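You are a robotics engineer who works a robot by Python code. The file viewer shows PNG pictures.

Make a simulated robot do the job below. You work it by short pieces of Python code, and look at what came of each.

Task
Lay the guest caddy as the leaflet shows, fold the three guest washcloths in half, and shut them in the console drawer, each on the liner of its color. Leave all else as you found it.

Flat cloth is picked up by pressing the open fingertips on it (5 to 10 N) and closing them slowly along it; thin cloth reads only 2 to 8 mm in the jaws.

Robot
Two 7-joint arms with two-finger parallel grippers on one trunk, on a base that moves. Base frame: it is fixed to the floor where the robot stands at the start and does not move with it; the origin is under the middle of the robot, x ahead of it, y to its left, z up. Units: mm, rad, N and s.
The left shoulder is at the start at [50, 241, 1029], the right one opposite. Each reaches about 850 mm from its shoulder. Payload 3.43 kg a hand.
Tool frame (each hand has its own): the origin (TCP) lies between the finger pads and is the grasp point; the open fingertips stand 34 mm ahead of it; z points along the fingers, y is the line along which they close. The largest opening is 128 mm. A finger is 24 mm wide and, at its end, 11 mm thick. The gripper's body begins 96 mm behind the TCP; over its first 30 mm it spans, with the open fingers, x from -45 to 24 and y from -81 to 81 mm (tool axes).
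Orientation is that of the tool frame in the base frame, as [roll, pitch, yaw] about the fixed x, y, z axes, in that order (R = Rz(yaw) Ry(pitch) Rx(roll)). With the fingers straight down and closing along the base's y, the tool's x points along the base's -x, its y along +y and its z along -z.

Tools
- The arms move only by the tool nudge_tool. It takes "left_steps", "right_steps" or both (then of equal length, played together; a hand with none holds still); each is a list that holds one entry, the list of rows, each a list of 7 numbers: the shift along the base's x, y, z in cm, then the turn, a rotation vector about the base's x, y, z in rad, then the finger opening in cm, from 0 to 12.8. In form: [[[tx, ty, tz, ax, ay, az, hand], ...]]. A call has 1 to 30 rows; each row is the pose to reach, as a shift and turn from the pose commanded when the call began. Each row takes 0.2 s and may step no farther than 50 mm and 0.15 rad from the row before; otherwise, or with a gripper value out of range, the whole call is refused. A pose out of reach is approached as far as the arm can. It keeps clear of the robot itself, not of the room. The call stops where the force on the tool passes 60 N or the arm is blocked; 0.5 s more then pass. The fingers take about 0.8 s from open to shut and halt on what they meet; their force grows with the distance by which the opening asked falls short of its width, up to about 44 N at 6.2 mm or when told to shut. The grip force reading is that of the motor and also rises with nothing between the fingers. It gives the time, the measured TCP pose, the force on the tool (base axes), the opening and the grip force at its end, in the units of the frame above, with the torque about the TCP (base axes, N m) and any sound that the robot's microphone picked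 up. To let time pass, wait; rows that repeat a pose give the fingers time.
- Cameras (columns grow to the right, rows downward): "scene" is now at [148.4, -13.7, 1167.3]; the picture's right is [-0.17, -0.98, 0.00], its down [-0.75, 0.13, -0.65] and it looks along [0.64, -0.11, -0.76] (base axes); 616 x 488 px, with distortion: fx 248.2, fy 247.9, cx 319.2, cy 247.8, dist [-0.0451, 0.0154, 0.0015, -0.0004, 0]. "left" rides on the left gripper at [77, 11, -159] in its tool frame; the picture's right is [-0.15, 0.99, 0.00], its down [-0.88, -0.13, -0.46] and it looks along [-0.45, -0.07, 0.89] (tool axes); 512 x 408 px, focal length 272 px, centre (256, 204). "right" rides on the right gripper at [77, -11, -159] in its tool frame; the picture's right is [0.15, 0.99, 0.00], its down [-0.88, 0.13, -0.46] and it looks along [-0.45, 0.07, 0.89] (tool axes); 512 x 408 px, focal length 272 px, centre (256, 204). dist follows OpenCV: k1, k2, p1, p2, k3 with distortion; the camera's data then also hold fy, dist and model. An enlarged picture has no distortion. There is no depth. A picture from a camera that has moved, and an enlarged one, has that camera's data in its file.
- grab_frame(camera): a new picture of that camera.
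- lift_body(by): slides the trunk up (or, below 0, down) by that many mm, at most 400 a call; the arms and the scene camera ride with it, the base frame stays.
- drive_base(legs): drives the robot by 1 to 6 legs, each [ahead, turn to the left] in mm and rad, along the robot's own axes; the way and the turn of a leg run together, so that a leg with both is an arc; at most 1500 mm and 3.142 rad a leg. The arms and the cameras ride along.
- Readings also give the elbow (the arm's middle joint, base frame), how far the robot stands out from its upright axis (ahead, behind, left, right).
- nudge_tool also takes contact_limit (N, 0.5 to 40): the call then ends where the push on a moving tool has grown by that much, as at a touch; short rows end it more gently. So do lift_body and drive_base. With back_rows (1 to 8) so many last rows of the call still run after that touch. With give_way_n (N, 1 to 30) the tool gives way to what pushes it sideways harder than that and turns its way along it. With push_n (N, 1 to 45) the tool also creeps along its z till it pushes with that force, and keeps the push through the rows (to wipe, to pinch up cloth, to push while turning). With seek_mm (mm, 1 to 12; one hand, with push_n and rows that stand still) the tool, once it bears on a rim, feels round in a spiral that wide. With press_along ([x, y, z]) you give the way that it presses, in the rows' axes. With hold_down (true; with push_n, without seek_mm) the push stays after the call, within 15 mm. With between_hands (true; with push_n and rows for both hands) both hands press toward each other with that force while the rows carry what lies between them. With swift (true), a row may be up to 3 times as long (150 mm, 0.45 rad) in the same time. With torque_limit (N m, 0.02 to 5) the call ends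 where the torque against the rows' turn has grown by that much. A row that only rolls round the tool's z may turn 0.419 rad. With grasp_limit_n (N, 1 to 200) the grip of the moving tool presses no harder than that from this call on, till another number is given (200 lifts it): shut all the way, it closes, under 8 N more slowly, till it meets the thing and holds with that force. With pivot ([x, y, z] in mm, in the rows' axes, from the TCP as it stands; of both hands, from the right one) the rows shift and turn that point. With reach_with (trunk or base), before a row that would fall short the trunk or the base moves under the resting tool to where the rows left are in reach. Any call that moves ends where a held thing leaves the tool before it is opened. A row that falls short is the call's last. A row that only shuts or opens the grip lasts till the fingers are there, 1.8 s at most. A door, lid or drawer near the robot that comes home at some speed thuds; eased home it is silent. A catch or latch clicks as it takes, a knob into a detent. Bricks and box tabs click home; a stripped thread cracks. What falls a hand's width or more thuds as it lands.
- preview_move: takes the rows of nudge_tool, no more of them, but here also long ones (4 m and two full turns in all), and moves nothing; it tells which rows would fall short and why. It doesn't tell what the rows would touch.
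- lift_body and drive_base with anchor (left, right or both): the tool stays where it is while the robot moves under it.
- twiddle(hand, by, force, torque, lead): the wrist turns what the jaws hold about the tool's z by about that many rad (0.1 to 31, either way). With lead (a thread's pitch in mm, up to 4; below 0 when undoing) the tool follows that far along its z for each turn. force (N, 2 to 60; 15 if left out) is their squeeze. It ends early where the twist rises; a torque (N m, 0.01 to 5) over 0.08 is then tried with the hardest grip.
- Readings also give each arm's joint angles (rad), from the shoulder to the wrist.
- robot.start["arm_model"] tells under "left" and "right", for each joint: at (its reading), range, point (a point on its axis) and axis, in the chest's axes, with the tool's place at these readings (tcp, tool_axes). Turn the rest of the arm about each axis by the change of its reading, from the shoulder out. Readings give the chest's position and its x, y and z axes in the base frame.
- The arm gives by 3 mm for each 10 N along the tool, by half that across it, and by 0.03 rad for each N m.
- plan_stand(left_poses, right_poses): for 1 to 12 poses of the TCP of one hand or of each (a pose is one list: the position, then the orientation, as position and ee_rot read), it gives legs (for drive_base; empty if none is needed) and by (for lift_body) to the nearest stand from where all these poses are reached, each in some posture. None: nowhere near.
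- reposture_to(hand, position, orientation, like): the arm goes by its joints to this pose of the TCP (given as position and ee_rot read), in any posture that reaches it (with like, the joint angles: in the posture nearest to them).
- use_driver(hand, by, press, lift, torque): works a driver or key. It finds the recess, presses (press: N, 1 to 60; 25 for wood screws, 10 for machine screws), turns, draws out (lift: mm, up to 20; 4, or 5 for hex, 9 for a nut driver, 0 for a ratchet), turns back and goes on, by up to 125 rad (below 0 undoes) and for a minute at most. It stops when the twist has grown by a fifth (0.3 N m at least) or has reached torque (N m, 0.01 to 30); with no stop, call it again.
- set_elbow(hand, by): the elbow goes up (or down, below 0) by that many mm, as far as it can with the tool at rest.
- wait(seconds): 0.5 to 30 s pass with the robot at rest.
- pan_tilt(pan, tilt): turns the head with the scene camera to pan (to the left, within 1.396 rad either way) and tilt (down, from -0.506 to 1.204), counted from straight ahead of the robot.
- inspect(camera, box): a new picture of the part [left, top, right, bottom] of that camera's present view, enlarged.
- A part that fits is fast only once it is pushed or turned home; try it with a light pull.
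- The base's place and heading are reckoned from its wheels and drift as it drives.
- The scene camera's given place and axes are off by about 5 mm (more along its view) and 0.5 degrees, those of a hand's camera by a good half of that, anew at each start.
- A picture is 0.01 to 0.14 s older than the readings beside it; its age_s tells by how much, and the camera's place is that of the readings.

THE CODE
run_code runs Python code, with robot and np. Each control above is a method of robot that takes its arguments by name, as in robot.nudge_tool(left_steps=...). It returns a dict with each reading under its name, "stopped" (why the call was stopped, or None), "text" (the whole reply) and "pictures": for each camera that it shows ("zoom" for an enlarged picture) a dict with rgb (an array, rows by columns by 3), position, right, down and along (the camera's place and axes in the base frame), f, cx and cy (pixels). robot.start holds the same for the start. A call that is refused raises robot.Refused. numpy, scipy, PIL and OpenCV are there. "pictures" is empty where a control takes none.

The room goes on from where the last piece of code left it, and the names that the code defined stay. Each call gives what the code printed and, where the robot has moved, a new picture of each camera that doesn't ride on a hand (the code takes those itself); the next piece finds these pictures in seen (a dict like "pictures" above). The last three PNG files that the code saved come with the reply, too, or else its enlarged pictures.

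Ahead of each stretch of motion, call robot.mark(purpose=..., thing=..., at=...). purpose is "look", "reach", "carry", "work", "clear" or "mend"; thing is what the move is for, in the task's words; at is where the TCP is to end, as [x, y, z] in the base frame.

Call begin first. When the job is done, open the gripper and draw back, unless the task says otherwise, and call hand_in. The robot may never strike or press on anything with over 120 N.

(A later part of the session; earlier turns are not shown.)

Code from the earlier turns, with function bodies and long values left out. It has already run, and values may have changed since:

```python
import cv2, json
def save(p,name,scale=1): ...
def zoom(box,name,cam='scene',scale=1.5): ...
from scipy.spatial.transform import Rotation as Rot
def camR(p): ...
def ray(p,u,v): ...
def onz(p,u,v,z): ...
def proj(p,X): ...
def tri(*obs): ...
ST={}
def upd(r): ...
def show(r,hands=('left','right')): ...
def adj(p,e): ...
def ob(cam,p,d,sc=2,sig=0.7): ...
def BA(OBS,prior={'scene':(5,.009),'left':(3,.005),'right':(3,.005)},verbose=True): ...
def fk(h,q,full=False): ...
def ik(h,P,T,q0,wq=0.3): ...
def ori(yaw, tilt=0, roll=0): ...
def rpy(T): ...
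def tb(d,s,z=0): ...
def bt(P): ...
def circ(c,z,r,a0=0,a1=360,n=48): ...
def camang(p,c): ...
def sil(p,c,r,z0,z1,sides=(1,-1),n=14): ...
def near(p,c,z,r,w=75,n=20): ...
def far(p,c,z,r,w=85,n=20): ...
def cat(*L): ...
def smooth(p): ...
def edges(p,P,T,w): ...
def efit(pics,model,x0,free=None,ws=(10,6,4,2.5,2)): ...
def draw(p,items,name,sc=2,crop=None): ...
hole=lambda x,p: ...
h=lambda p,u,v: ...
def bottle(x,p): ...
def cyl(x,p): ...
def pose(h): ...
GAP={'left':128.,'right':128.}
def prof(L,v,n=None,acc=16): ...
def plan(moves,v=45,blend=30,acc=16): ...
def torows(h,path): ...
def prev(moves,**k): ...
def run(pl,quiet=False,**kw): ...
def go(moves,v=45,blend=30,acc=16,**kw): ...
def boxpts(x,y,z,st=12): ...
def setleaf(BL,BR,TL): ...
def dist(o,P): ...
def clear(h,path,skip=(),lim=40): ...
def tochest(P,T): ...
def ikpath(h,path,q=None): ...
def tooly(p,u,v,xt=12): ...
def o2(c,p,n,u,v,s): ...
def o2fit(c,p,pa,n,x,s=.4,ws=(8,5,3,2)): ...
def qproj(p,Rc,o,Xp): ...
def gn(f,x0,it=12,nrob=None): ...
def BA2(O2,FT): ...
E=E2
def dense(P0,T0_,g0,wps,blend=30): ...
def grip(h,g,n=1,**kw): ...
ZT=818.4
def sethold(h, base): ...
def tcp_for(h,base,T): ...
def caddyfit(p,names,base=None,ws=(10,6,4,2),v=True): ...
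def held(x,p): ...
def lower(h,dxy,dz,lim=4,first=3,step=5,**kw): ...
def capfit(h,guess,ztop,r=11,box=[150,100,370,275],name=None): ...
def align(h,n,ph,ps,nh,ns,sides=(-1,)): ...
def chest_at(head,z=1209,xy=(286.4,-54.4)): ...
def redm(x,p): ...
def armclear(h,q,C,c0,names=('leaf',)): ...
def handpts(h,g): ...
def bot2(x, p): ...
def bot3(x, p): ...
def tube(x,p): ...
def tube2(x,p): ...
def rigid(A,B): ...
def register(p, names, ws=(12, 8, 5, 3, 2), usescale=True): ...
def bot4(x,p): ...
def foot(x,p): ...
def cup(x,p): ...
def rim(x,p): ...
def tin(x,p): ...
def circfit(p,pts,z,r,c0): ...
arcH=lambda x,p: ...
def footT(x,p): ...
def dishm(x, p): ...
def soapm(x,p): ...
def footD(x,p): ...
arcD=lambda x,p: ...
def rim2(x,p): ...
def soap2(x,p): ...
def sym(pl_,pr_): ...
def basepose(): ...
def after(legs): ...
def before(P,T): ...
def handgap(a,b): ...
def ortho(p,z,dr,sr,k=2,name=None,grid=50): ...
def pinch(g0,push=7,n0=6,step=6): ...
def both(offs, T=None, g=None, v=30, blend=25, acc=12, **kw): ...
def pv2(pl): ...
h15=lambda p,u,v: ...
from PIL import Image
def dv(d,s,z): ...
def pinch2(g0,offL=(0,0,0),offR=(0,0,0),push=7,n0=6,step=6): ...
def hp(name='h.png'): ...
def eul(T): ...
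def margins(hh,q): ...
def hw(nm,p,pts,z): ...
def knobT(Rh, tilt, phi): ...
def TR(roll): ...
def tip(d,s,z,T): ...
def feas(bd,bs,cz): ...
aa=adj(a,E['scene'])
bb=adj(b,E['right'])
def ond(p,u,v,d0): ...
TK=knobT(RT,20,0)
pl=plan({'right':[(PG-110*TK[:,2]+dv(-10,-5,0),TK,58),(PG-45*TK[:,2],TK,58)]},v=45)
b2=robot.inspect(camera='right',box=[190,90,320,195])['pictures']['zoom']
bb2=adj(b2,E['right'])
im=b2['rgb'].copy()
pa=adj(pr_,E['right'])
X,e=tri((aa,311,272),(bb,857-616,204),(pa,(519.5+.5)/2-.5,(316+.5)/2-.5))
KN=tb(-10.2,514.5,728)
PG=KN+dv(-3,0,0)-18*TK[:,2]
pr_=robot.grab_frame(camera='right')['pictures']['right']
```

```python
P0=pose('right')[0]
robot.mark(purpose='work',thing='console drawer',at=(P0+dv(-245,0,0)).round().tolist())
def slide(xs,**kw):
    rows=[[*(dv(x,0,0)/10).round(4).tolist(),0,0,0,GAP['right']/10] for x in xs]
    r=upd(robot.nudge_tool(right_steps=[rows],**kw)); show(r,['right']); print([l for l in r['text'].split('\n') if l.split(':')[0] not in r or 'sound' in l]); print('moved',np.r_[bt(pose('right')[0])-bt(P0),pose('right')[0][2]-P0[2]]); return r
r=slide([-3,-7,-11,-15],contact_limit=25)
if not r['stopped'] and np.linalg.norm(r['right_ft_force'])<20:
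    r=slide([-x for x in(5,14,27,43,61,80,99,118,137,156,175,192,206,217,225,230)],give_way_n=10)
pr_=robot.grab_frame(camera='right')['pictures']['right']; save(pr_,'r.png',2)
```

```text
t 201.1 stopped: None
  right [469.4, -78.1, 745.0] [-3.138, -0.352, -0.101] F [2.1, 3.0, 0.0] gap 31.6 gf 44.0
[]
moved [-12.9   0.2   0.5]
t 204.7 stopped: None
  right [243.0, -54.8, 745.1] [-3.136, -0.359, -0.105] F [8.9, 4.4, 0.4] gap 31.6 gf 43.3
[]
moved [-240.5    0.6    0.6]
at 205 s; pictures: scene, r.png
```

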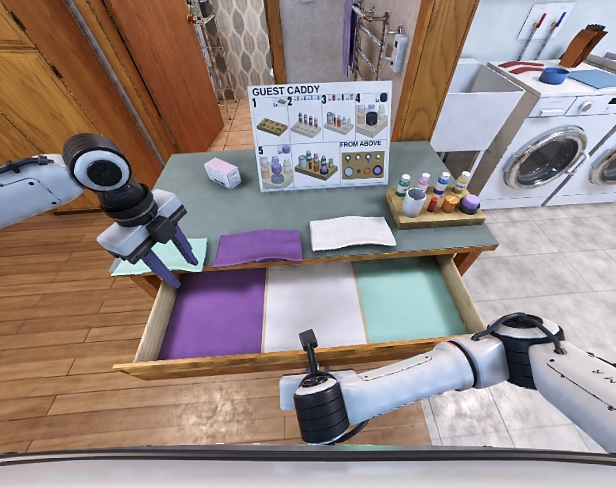

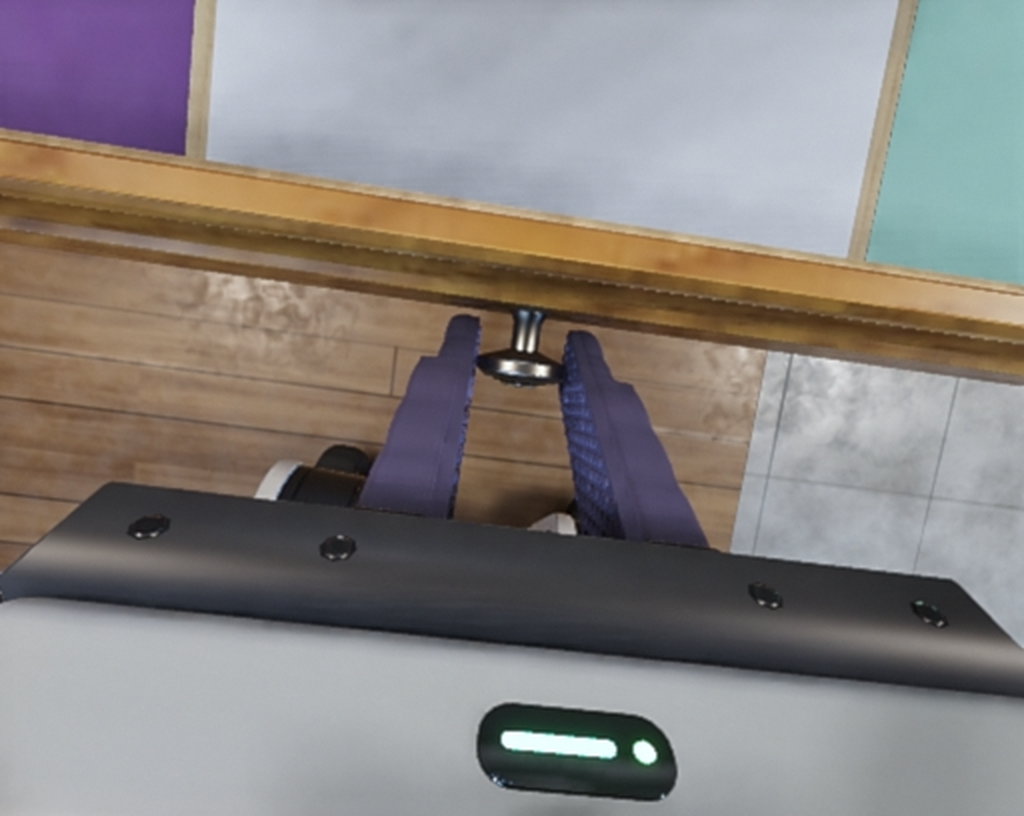

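```python
pz=zoom([105,205,505,395],'z.png',scale=2)
pzs=adj(pz,E['scene']); pa=adj(pr_,E['right'])
print(pz['rgb'].shape)
for z in(690,700,710):
    print(z,'hand',[bt(onz(pa,u/2,v/2,z)) for u,v in((205,159),(215,0),(850,257),(899,0),(186,154),(196,0),(866,260),(918,0))])
```

```text
(488, 616, 3)
690 hand [array([-188.3,  382.7]), array([-129.6,  382. ]), array([-186.5,  650.3]), array([-84.8, 648.4]), array([-187.5,  375.3]), array([-130.8,  375. ]), array([-186.7,  657.5]), array([-83.5, 656.2])]
700 hand [array([-190.7,  387.9]), array([-134.5,  387.3]), array([-189. ,  643.9]), array([-91.7, 642.1]), array([-190. ,  380.9]), array([-135.6,  380.6]), array([-189.2,  650.8]), array([-90.4, 649.6])]
710 hand [array([-193.1,  393.1]), array([-139.5,  392.5]), array([-191.5,  637.5]), array([-98.5, 635.8]), array([-192.4,  386.4]), array([-140.5,  386.1]), array([-191.7,  644.1]), array([-97.3, 642.9])]
at 205 s; pictures: z.png
```

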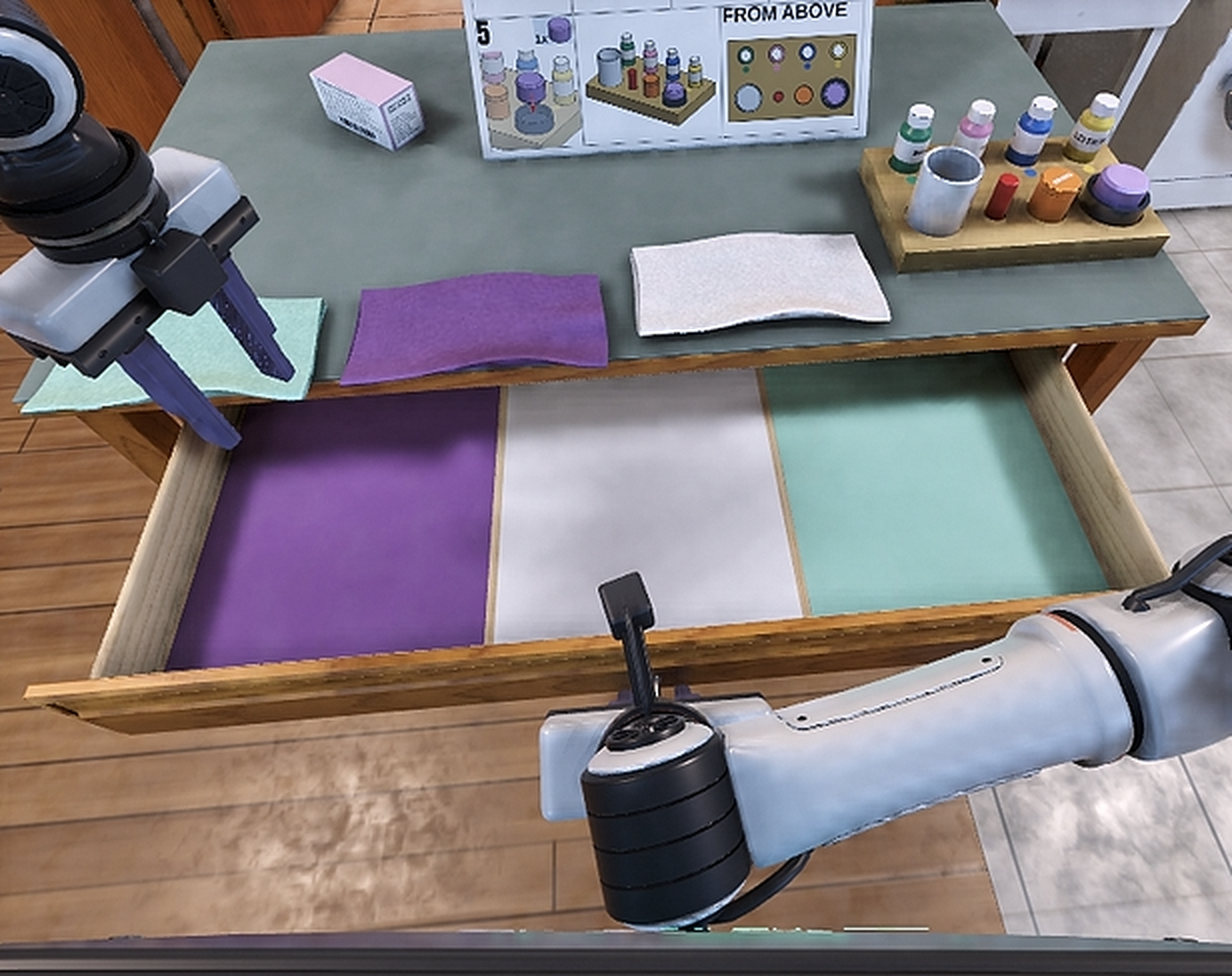

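```python
for z in(695,700,705,710):
    print(z,'scene',[bt(onz(pzs,(u+.5)/2-.5,(v+.5)/2-.5,z)).tolist() for u,v in((493,642),(506,390),(802,615),(755,372),(168,667),(245,410),(1107,585),(1008,355))])
# front wall's top inner edge
for z in(770,780,790,795):
    print(z,'top edge scene',[bt(onz(pzs,u/2,v/2,z)).tolist() for u,v in((28,686),(493,644),(1020,598))],'hand',[bt(onz(pa,u/2,v/2,z)).tolist() for u,v in((0,128),(500,202),(1020,287))])
ortho(pzs,ZT,(-60,200),(-30,1060),k=1.2,name='o.png');
```

```text
695 scene [[-188.3, 383.0], [62.3, 380.8], [-186.9, 642.2], [63.5, 641.4], [-187.0, 119.3], [59.7, 115.9], [-182.8, 908.8], [63.1, 913.5]]
700 scene [[-189.7, 384.0], [58.9, 381.8], [-188.4, 641.2], [60.1, 640.4], [-188.4, 122.4], [56.3, 119.0], [-184.2, 905.7], [59.7, 910.3]]
705 scene [[-191.2, 385.0], [55.5, 382.9], [-189.8, 640.2], [56.7, 639.4], [-189.9, 125.4], [52.9, 122.1], [-185.7, 902.6], [56.3, 907.2]]
710 scene [[-192.6, 386.0], [52.1, 383.9], [-191.3, 639.2], [53.3, 638.4], [-191.4, 128.5], [49.5, 125.2], [-187.2, 899.6], [52.9, 904.1]]
770 top edge scene [[-214.5, 70.1], [-211.8, 398.6], [-209.9, 793.5]] hand [[-207.8, 373.9], [-206.5, 501.3], [-207.1, 649.9]]
780 top edge scene [[-217.3, 77.9], [-214.7, 400.6], [-212.8, 788.5]] hand [[-210.2, 382.5], [-209.0, 501.4], [-209.6, 640.2]]
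790 top edge scene [[-220.1, 85.7], [-217.6, 402.7], [-215.7, 783.6]] hand [[-212.6, 391.1], [-211.4, 501.5], [-212.0, 630.4]]
795 top edge scene [[-221.5, 89.6], [-219.0, 403.7], [-217.1, 781.1]] hand [[-213.8, 395.4], [-212.7, 501.6], [-213.2, 625.5]]
at 205 s; pictures: o.png
```

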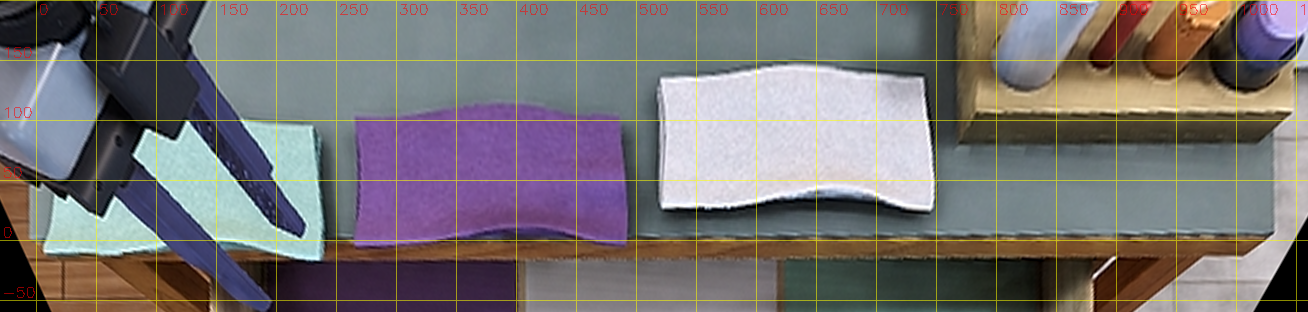

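```python
ZF=699.
T45=TR(45); cax=dv(np.sqrt(.5),0,np.sqrt(.5))
print(T45.round(2),cax)
def fromfar(d,s,z,g,T=T45): return tb(d,s,z)-g/2*cax-34*T[:,2]
P0,Tq=pose('right')
WL=fromfar(36,538,ZT+28,64); WR=fromfar(36,730,ZT+28,64)
print(bt(WL),WL[2])
plA={'right':[(P0,Tq,48),(P0+dv(-1,0,20),Tq,48),(P0+dv(-2,0,50),Tq,48)]}
ST_=dict(ST)
plW=plan({'right':[(P0+dv(-2,0,75),Tq,48),(WR+dv(-60,-15,25),T45,64),(WR,T45,64)],
          'left':[(pose('left')[0]+dv(-20,40,0),pose('left')[1],48),(WL+dv(-50,-25,25),T45,64),(WL,T45,64)]},v=45,blend=35,acc=14)
print(len(plW['left']),pv2(plW))
print([handgap(a_,b_) for a_,b_ in zip(plW['left'],plW['right'])])
for a_,b_ in zip(plW['left'],plW['right']):
    ta=a_[0]+34*a_[1][:,2]; tb_=b_[0]+34*b_[1][:,2]
    print(bt(ta),round(ta[2]),round(a_[2]),'|',bt(tb_),round(tb_[2]),round(b_[2]),np.degrees(Rot.from_matrix(b_[1]@Tq.T).magnitude()).round())
print([clear(k,plW[k]) for k in plW])
```

```text
[[ 0.1   0.7   0.7 ]
 [ 0.99 -0.07 -0.07]
 [-0.    0.71 -0.71]] [ 0.703 -0.074  0.707]
[-10.7 538. ] 847.8142135623731
17 every row is in reach
[233, 212, 185, 157, 134, 112, 93, 76, 61, 48, 38, 31, 27, 33, 38, 37, 37]
[-71.6 248.2] 891 48 | [-249.5  513.6] 727 48 0.0
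[-79. 263.] 891 48 | [-250.2  513.6] 755 48 0.0
[-85.1 284.7] 890 64 | [-245.7  519.1] 785 64 2.0
[-82. 307.] 886 64 | [-230.1  535.4] 794 64 10.0
[-77. 329.] 881 64 | [-212.4  553.6] 799 64 18.0
[-72.  350.8] 877 64 | [-194.7  571.6] 804 64 26.0
[-67.1 372.6] 872 64 | [-176.9  589.4] 810 64 34.0
[-62.2 394.3] 868 64 | [-159.1  607. ] 815 64 42.0
[-57.4 415.8] 864 64 | [-141.3  624.4] 820 64 50.0
[-52.7 437.2] 861 64 | [-123.5  641.6] 825 64 58.0
[-48.  458.6] 857 64 | [-105.8  658.7] 831 64 66.0
[-43.5 479.8] 854 64 | [-88.2 675.6] 836 64 74.0
[-37.7 500.2] 850 64 | [-70.6 692.3] 841 64 82.0
[-25.1 516.5] 843 64 | [-52.1 708.5] 846 64 90.0
[ -7.  527.8] 834 64 | [-23.9 720.5] 839 64 93.0
[  6.6 534.6] 827 64 | [  0.9 726.9] 829 64 93.0
[ 13.4 538. ] 824 64 | [ 13.4 730. ] 824 64 93.0
[{}, {}]
at 205 s; pictures: scene
```

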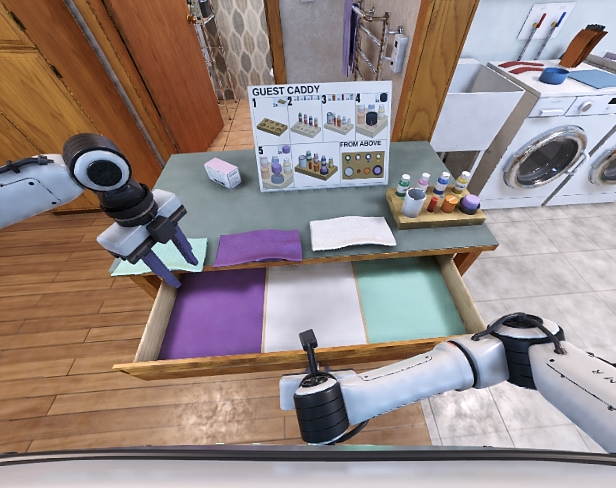

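```python
robot.mark(purpose='clear',thing='console drawer knob',at=(P0+dv(-2,0,95)).round().tolist())
r=grip('right',48)
P0,Tq=pose('right')
plW=plan({'right':[(P0+dv(-2,0,95),Tq,48),(WR+dv(-60,-12,25),T45,64),(WR,T45,64)],
          'left':[(pose('left')[0]+dv(-20,35,0),pose('left')[1],48),(WL+dv(-50,-30,25),T45,64),(WL,T45,64)]},v=45,blend=35,acc=14)
t=pv2(plW); hg=[handgap(a_,b_) for a_,b_ in zip(plW['left'],plW['right'])]; print(t,hg)
if 'every row' in t and min(hg)>22:
    robot.mark(purpose='reach',thing='white washcloth',at=WL.round().tolist())
    r=run(plW); pl_,pr_=hp()
```

```text
t 205.6 stopped: None
  right [242.4, -54.6, 743.6] [-3.136, -0.359, -0.105] F [0.5, 0.0, 0.5] gap 47.4 gf 0.1
every row is in reach [233, 214, 188, 163, 140, 119, 100, 83, 68, 55, 44, 36, 31, 31, 38, 41, 38, 37]
t 209.9 stopped: None
  right [465.8, -298.2, 849.6] [2.352, 0.005, 1.469] F [0.3, -0.5, 0.1] gap 63.7 gf 0.1
  left [490.1, -105.6, 848.3] [2.359, -0.001, 1.467] F [-0.3, 1.0, -0.1] gap 63.7 gf 0.1
   off [-3.7 -2.3  1.8] [-0.31 -0.21  0.14] q [1.496, 0.764, -2.155, 1.977, -2.862, 0.979, 0.216]
   off [ 0.6 -0.7  0.5] [0.07 0.15 0.03] q [1.058, 0.204, -1.628, 1.676, 0.269, -1.518, 0.086]
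at 210 s; pictures: scene, h.png
```

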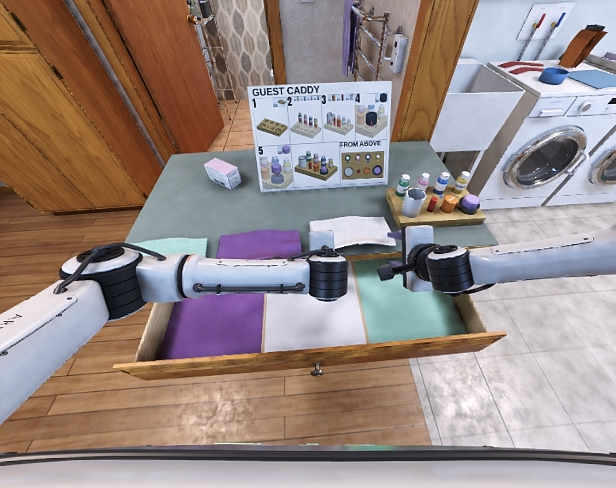

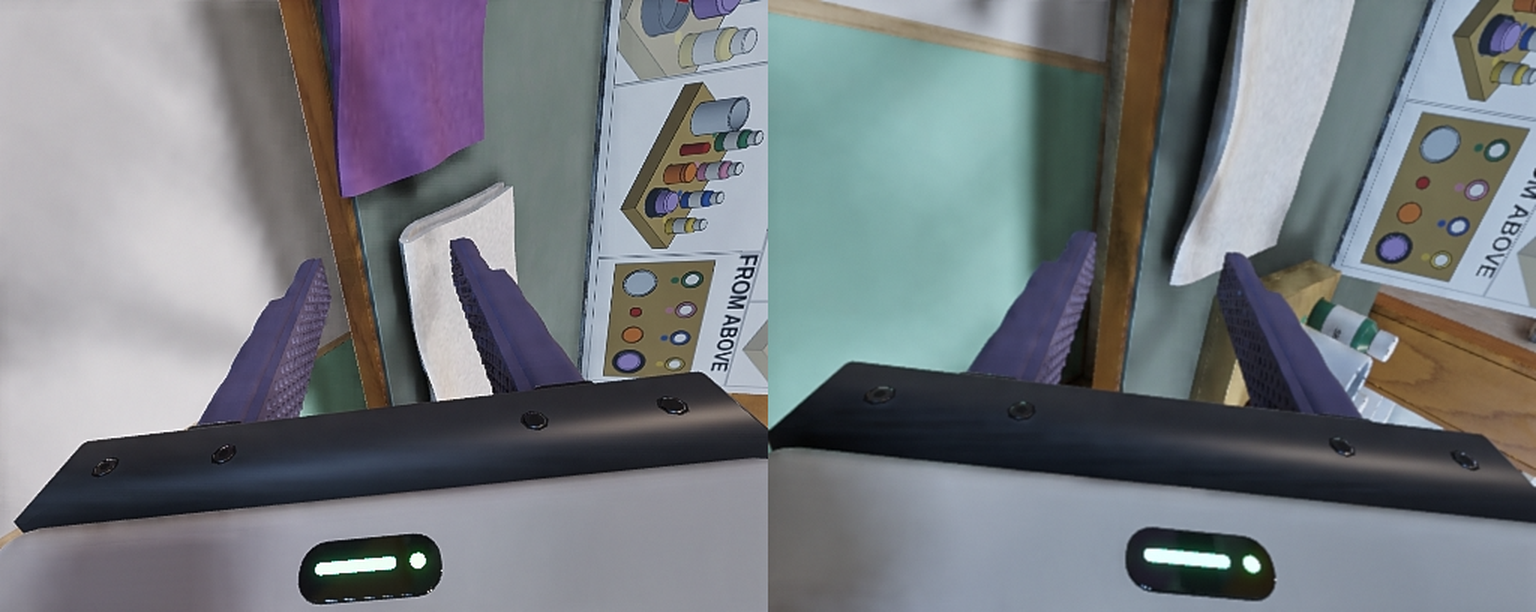

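```python
def px(u,v): return (((u-768) if u>768 else u)+.5)/1.5-.5,(v+.5)/1.5-.5
pla=adj(pl_,E['left']); pra=adj(pr_,E['right'])
for nm,pa_,uv,sv in(('L apex',pla,(402,242),(637,335)),('R apex',pra,(1172,284),(890,321)),('L far top',pla,(513,187),(634,249)),('R far top',pra,(1277,244),(855,234)),('purple R apex',pla,(342,197),(608,365))):
    X,e=tri((pa_,*px(*uv)),(pzs,(sv[0]+.5)/2-.5,(sv[1]+.5)/2-.5)); print(nm,bt(X),round(X[2]-ZT,1),e)
print('edge L',[bt(w) for w in hw('left',pl_,[(354,198),(387,398)],ZT)],'edge R',[bt(w) for w in hw('right',pr_,[(1172,2),(1121,392)],ZT)])
for k in('left','right'):
    P,T=pose(k); F=P+34*T[:,2]+GAP[k]/2*cax; N=F-GAP[k]*cax; print(k,'far',bt(F),round(F[2]-ZT,1),'near',bt(N),round(N[2]-ZT,1))
a=robot.inspect(camera='left',box=[215,105,365,225])['pictures']['zoom']; b=robot.inspect(camera='right',box=[205,105,355,225])['pictures']['zoom']
Image.fromarray(np.hstack([a['rgb'],b['rgb']])).resize((1536,612),Image.LANCZOS).save('h.png')
```

```text
L apex [  7.4 519.2] 24.1 [1.1, 1.1]
R apex [  5.3 734.3] 25.0 [0.2, 0.2]
L far top [119.  522.1] 14.5 [0.3, 0.3]
R far top [117.6 732.5] 18.0 [0.4, 0.4]
purple R apex [-17.1 493.2] 18.5 [0.7, 0.7]
edge L [array([  2.7, 499.8]), array([  0.1, 616.5])] edge R [array([  4.3, 625. ]), array([  8.1, 818.2])]
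left far [ 36.6 538.6] 28.4 near [ -8.6 538.6] -16.8
right far [ 32.7 732.8] 29.9 near [-12.6 732.8] -15.4
at 210 s; pictures: h.png
```

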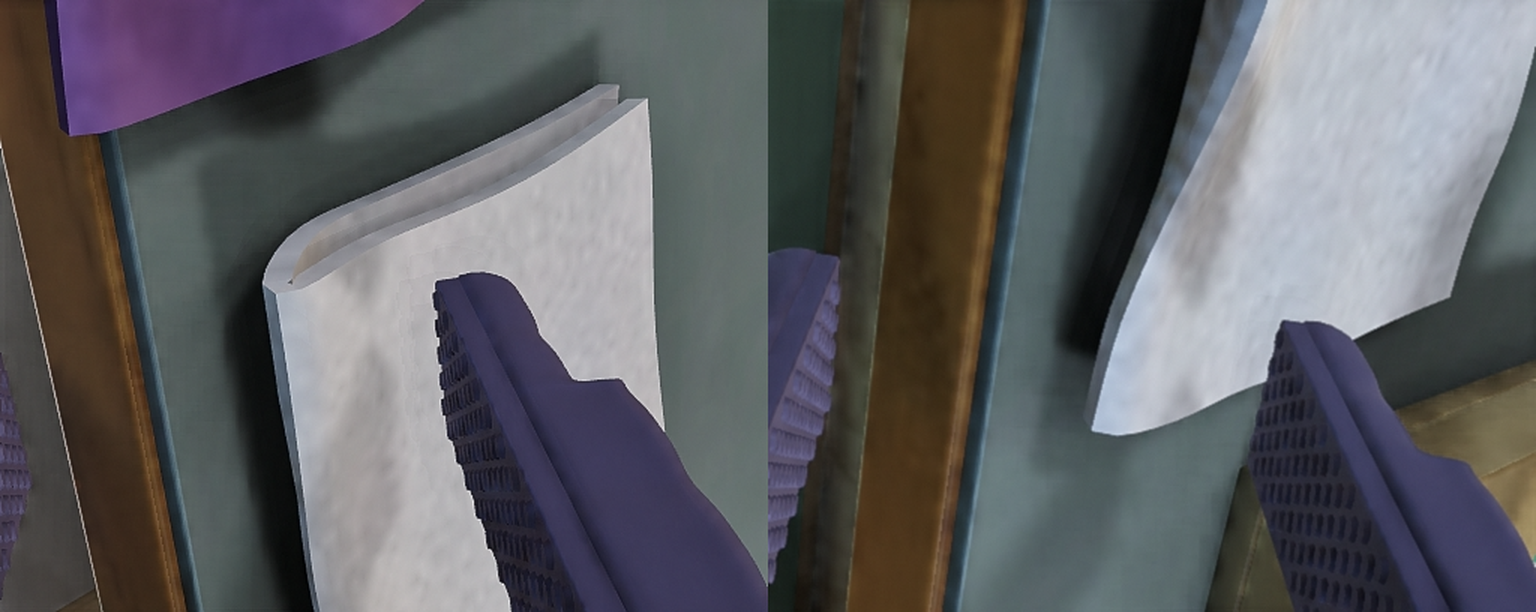

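```python
RO=38; T38=TR(RO); cax=dv(np.cos(np.radians(RO)),0,np.sin(np.radians(RO)))
def fromfar(d,s,z,g,T=T38): return tb(d,s,z)-g/2*cax-34*T[:,2]
def tips():
    for k,gk in(('left','left_finger_gap'),('right','right_finger_gap')):
        P,T=pose(k); c=T[:,1]*np.sign(T[:,1]@dv(1,0,1)); F=P+34*T[:,2]+ST[gk]/2*c; N=F-ST[gk]*c; print('  ',k,'far',bt(F),round(F[2]-ZT,1),'near',bt(N),round(N[2]-ZT,1))
pl=plan({'left':[(fromfar(36,538,ZT+17,64),T38,64)],'right':[(fromfar(39,728,ZT+17,64),T38,64)]},v=15,acc=8)
ext={k:pl[k]+[(fromfar(d,s,ZT+z,g),T38,g) for d,z,g in((37,9,64),(7,9,64),(7,9,30),(7,9,4))] for k,s in(('left',538),('right',728))}
t=pv2(ext); print(t)
if 'every row' in t:
    robot.mark(purpose='reach',thing='white washcloth',at=fromfar(36,538,ZT+9,64).round().tolist())
    r=run(pl); tips()
```

```text
every row is in reach
t 211.1 stopped: None
  left [490.3, -105.9, 841.3] [2.478, 0.003, 1.468] F [0.1, 0.0, -0.7] gap 63.7 gf 0.1
  right [473.5, -292.6, 842.7] [2.48, 0.0, 1.462] F [0.9, -0.7, -0.5] gap 63.7 gf 0.2
   off [ 0.3 -0.9 -1.2] [-0.17 -0.    0.09] q [1.063, 0.208, -1.571, 1.637, 0.403, -1.489, 0.01]
   off [0.3 1.6 0.2] [ 0.01  0.09 -0.26] q [1.552, 0.707, -2.157, 1.901, -2.609, 0.918, 0.096]
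   left far [ 36.3 538.8] 15.7 near [-13.9 539. ] -23.5
   right far [ 39.  726.5] 17.0 near [-11.3 726.3] -22.1
at 211 s; pictures: scene
```

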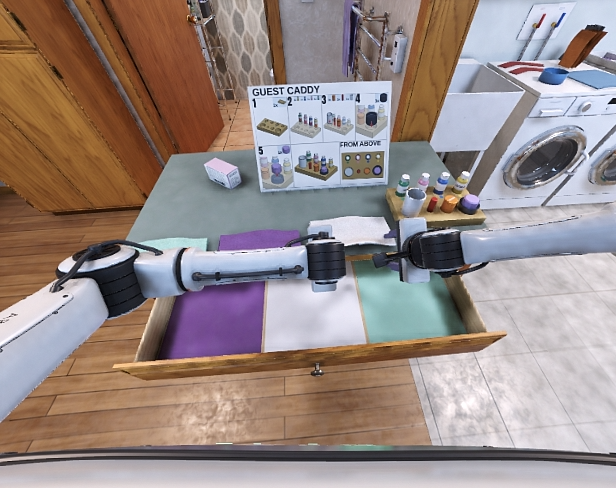

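```python
xs=[0,0,0,0,3,8,14,20,25,28]
rows=[[[*(dv(-x,0,0)/10).round(4).tolist(),0,0,0,6.4] for x in xs]]
robot.mark(purpose='reach',thing='white washcloth',at=fromfar(8,538,ZT+9,64).round().tolist())
r=upd(robot.nudge_tool(left_steps=rows,right_steps=rows,push_n=4,press_along=[0,0,-1])); show(r); print([l for l in r['text'].split('\n') if l.split(':')[0] not in r]); tips()
def hz(bl=[215,105,365,225],br=[205,105,355,225],name='h.png'):
    a=robot.inspect(camera='left',box=bl)['pictures']['zoom']; b=robot.inspect(camera='right',box=br)['pictures']['zoom']
    Image.fromarray(np.hstack([a['rgb'],b['rgb']])).resize((1536,612),Image.LANCZOS).save(name); return a,b
za,zb=hz([200,95,380,240],[195,95,375,240])
```

```text
t 213.5 stopped: None
  left [461.2, -100.3, 831.6] [2.476, 0.005, 1.465] F [0.6, -0.4, 0.2] gap 63.7 gf 0.1
  right [447.2, -289.8, 832.8] [2.47, 0.001, 1.461] F [3.2, -0.2, 3.1] gap 64.1 gf 1.7
[]
   left far [  6.8 536.5] 6.1 near [-43.3 536.6] -33.2
   right far [ 12.8 726.5] 7.7 near [-37.4 726.3] -32.2
at 213 s; pictures: scene, h.png
```

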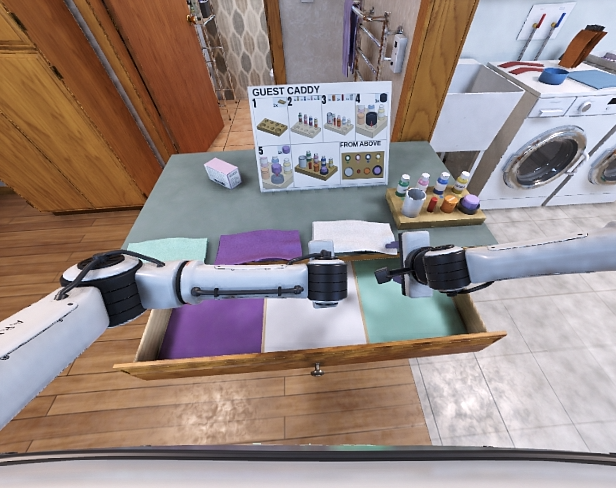

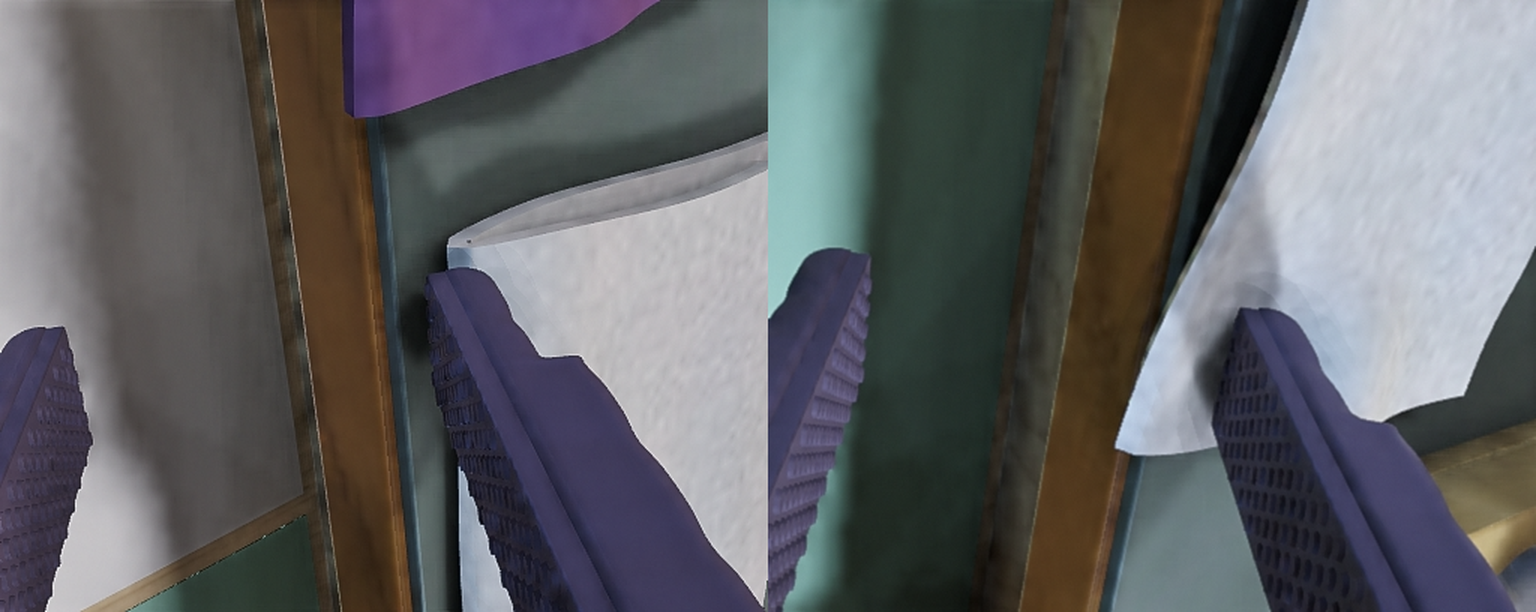

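```python
pl_,pr_=hp()
pz=zoom([290,205,420,270],'z.png',scale=2)
```

```text
at 213 s; pictures: h.png, z.png
```

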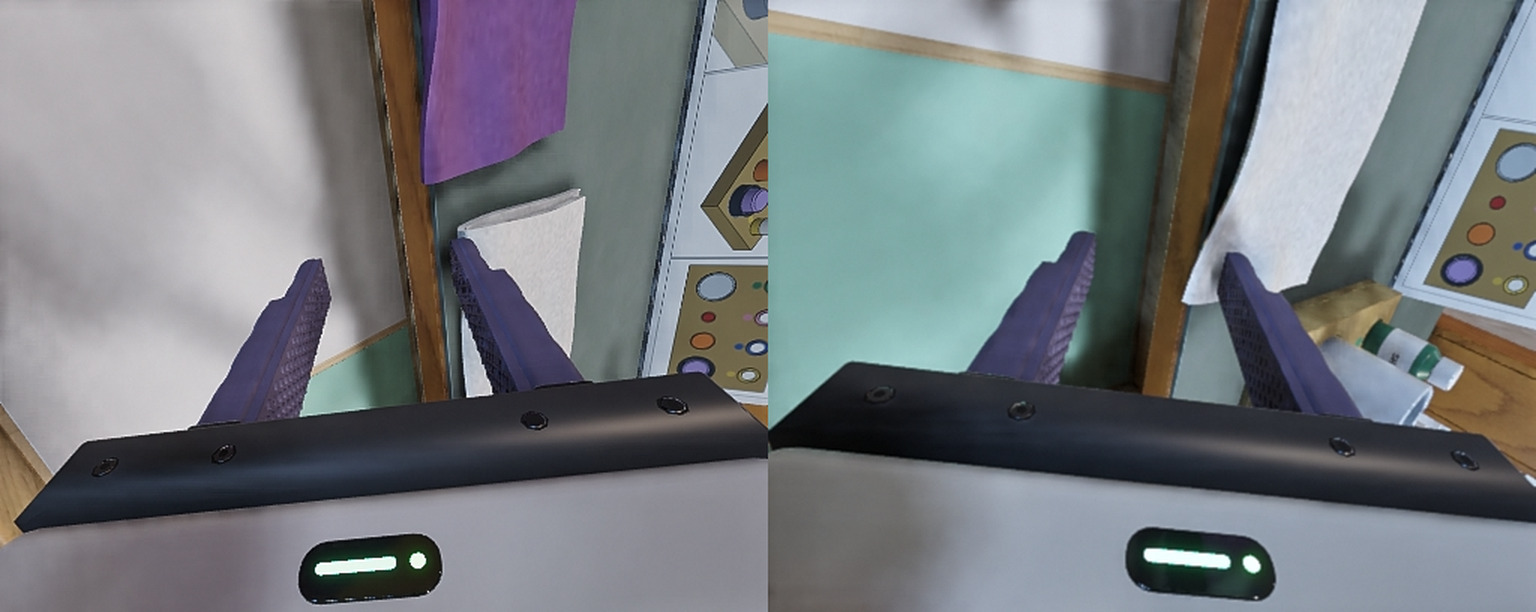

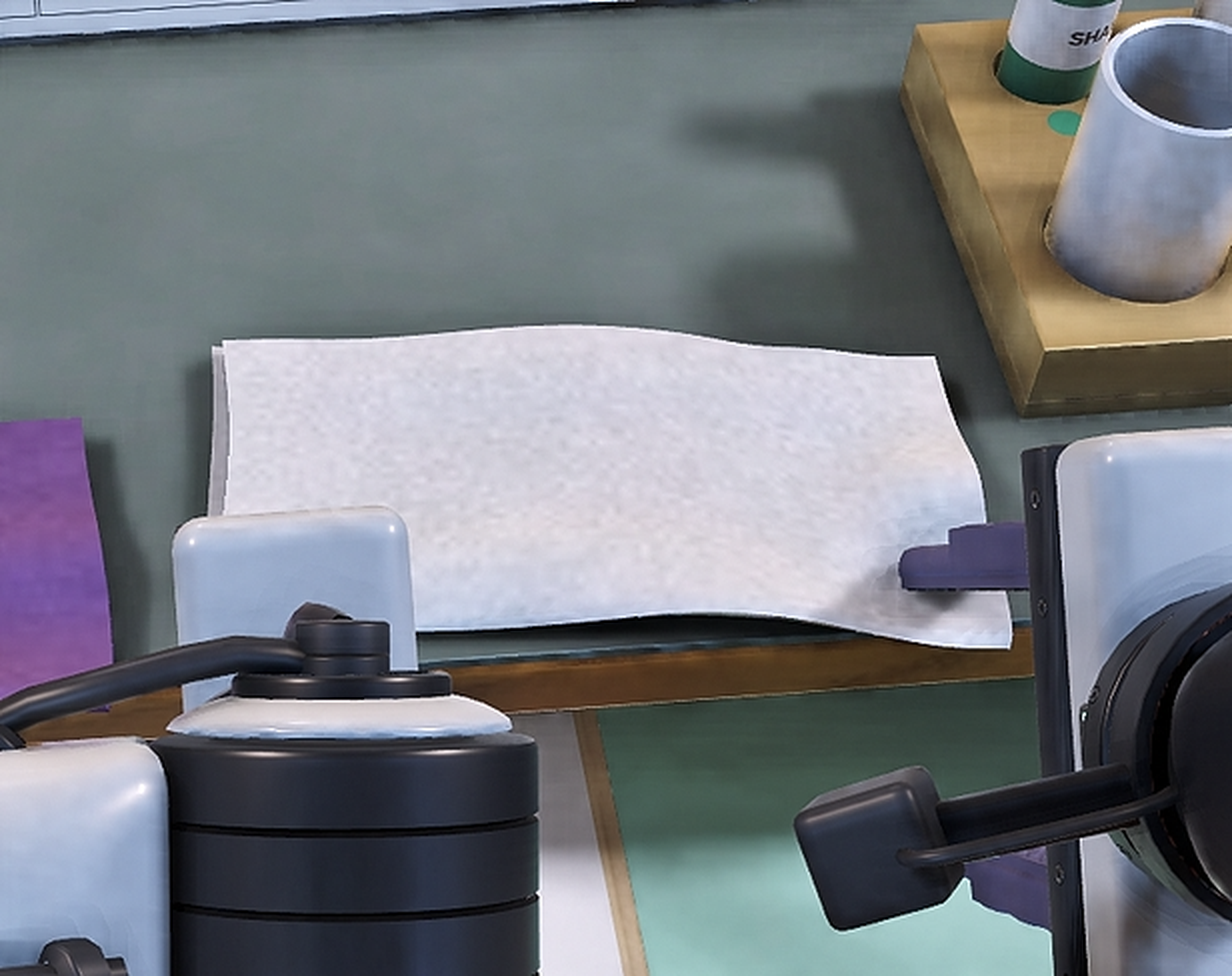

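```python
robot.mark(purpose='mend',thing='white washcloth',at=fromfar(7,538,ZT+6,64).round().tolist())
r=go({'left':[(fromfar(8,538,ZT+22,64),T38,64),(fromfar(33,538,ZT+22,64),T38,64),(fromfar(33,538,ZT+9,64),T38,64)]},v=14,blend=8,acc=8); tips()
xs=[0,0,0,0,0,3,8,14,20,25,27]
rows=[[[*(dv(-x,0,0)/10).round(4).tolist(),0,0,0,6.4] for x in xs]]
r=upd(robot.nudge_tool(left_steps=rows,push_n=4,press_along=[0,0,-1])); show(r); tips()
za,zb=hz([200,95,400,255],[195,95,395,255])
```

```text
t 214.9 stopped: None
  left [487.3, -105.0, 834.5] [2.473, -0.003, 1.467] F [1.1, 0.0, 1.2] gap 63.9 gf 1.1
   off [ 0.3 -0.3  0. ] [ 0.14 -0.32  0.03] q [1.042, 0.199, -1.573, 1.625, 0.375, -1.491, 0.01]
   left far [ 33.3 538.3] 9.2 near [-16.8 538.2] -30.4
   right far [ 12.6 726.5] 7.6 near [-37.6 726.3] -32.3
t 217.4 stopped: None
  left [462.0, -103.6, 833.9] [2.466, -0.003, 1.469] F [3.3, -0.7, 3.9] gap 64.3 gf 3.2
  right [446.9, -289.8, 832.7] [2.47, 0.001, 1.462] F [2.6, -0.1, 3.4] gap 64.1 gf 2.4
   left far [  8.2 539.4] 9.1 near [-42.  539.4] -31.1
   right far [ 12.5 726.5] 7.6 near [-37.7 726.3] -32.3
at 217 s; pictures: scene, h.png
```

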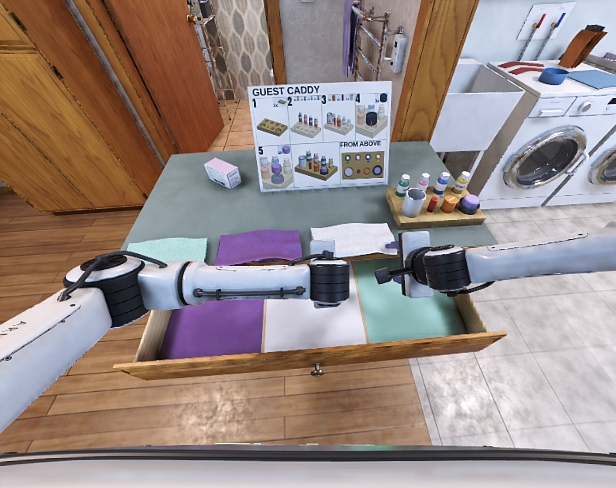

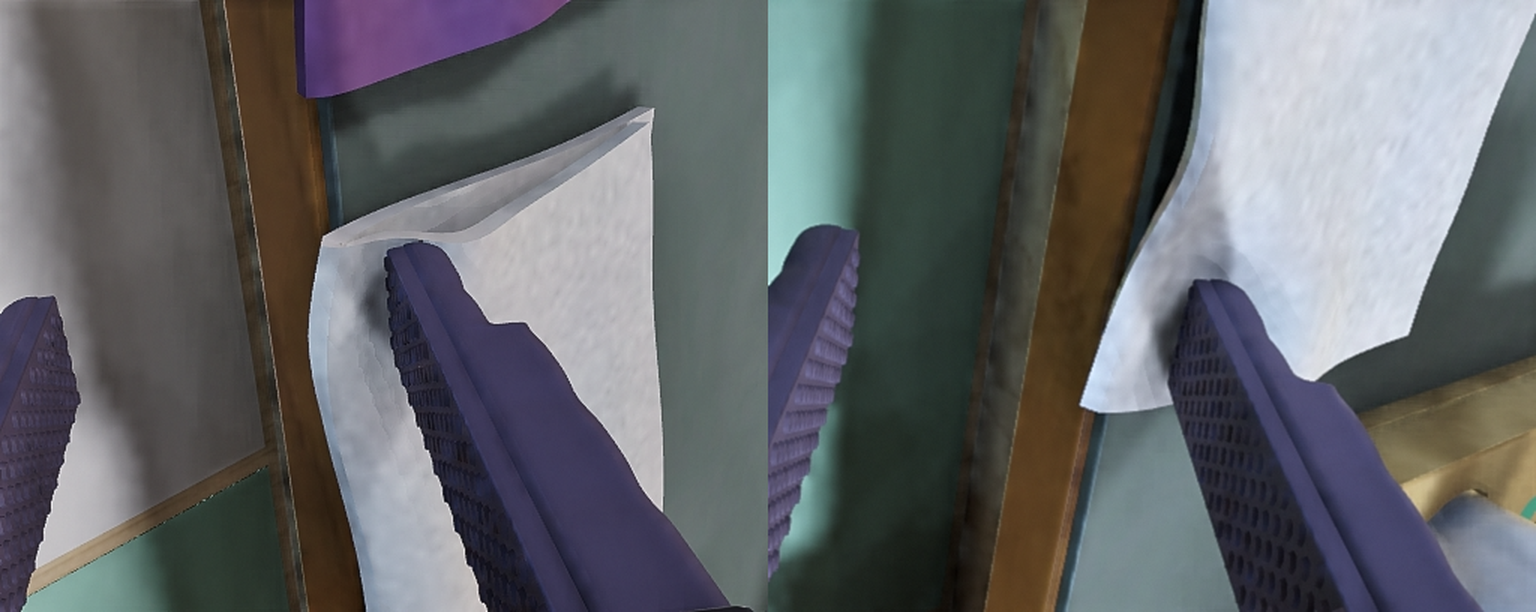

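```python
robot.mark(purpose='reach',thing='white washcloth',at=fromfar(5,538,ZT+9,5).round().tolist())
def closerows(g0,dd,gs):
    out=[[*(dv(dd,0,0)/10).round(4).tolist(),0,0,0,g0/10]]
    for g in gs: out.append([*((dv(dd,0,0)+cax*(g0-max(g,5))/2)/10).round(4).tolist(),0,0,0,g/10])
    return [out]
gs=[54,44,34,24,14,0,0]
r=upd(robot.nudge_tool(left_steps=closerows(64,-3,gs),right_steps=closerows(64,-4,gs),grasp_limit_n=200)); GAP['left']=GAP['right']=0; show(r); tips()
za,zb=hz([200,95,400,255],[195,95,395,255])
```

```text
t 219.2 stopped: None
  left [477.0, -105.1, 849.5] [2.489, -0.003, 1.464] F [-5.3, 0.9, 1.9] gap 0.0 gf 33.9
  right [462.8, -288.9, 854.3] [2.471, -0.005, 1.465] F [-3.6, 2.3, 8.8] gap 4.5 gf 26.5
   left far [ -2.4 539.5] 4.1 near [ -2.4 539.5] 4.1
   right far [  4.8 723.7] 10.7 near [  1.3 723.7] 7.9
at 219 s; pictures: scene, h.png
```

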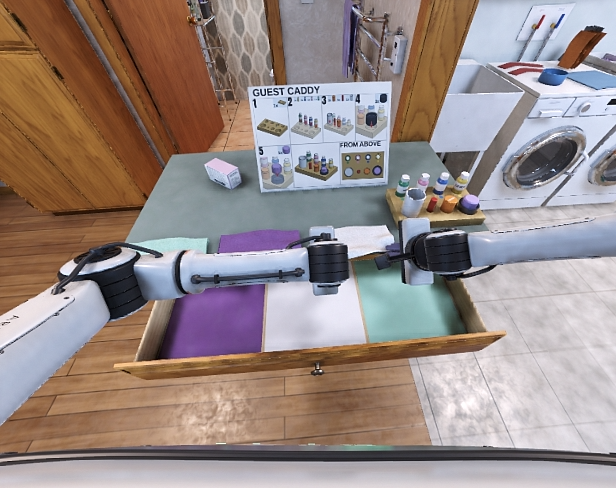

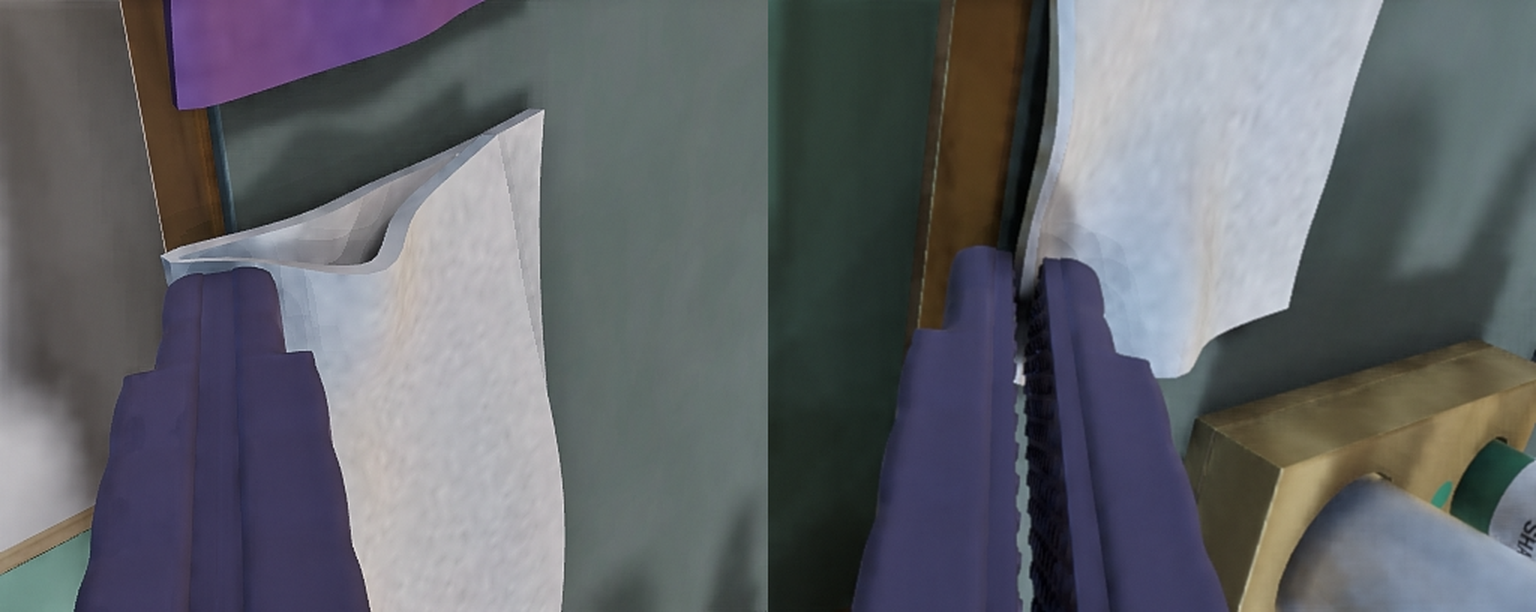

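```python
robot.mark(purpose='mend',thing='white washcloth',at=(pose('left')[0]+dv(-22,0,22)).round().tolist())
Lr=[[*(dv(*o)/10).round(4).tolist(),0,0,0,g] for o,g in(((-2,0,8),0),((-8,0,18),0),((-18,0,22),2.4),((-26,0,22),5.0))]
Rr=[[*(dv(*o)/10).round(4).tolist(),0,0,0,0] for o in((-1,0,2),(-1,0,3),(-1,0,3),(-1,0,3))]
r=upd(robot.nudge_tool(left_steps=[Lr],right_steps=[Rr])); GAP['left']=50; show(r); tips()
za,zb=hz([200,95,400,255],[195,95,395,255])
pz=zoom([290,205,420,270],'z.png',scale=2)
```

```text
t 220.5 stopped: None
  left [452.2, -103.0, 871.0] [2.475, -0.007, 1.463] F [-0.7, -0.4, 0.7] gap 49.8 gf 0.0
  right [463.4, -288.7, 854.2] [2.471, -0.002, 1.466] F [0.8, 2.2, 6.5] gap 3.9 gf 43.8
   left far [ -7.4 540. ] 41.3 near [-46.5 539.7] 10.5
   right far [  5.2 723.5] 10.4 near [  2.1 723.5] 8.0
at 221 s; pictures: scene, h.png, z.png
```

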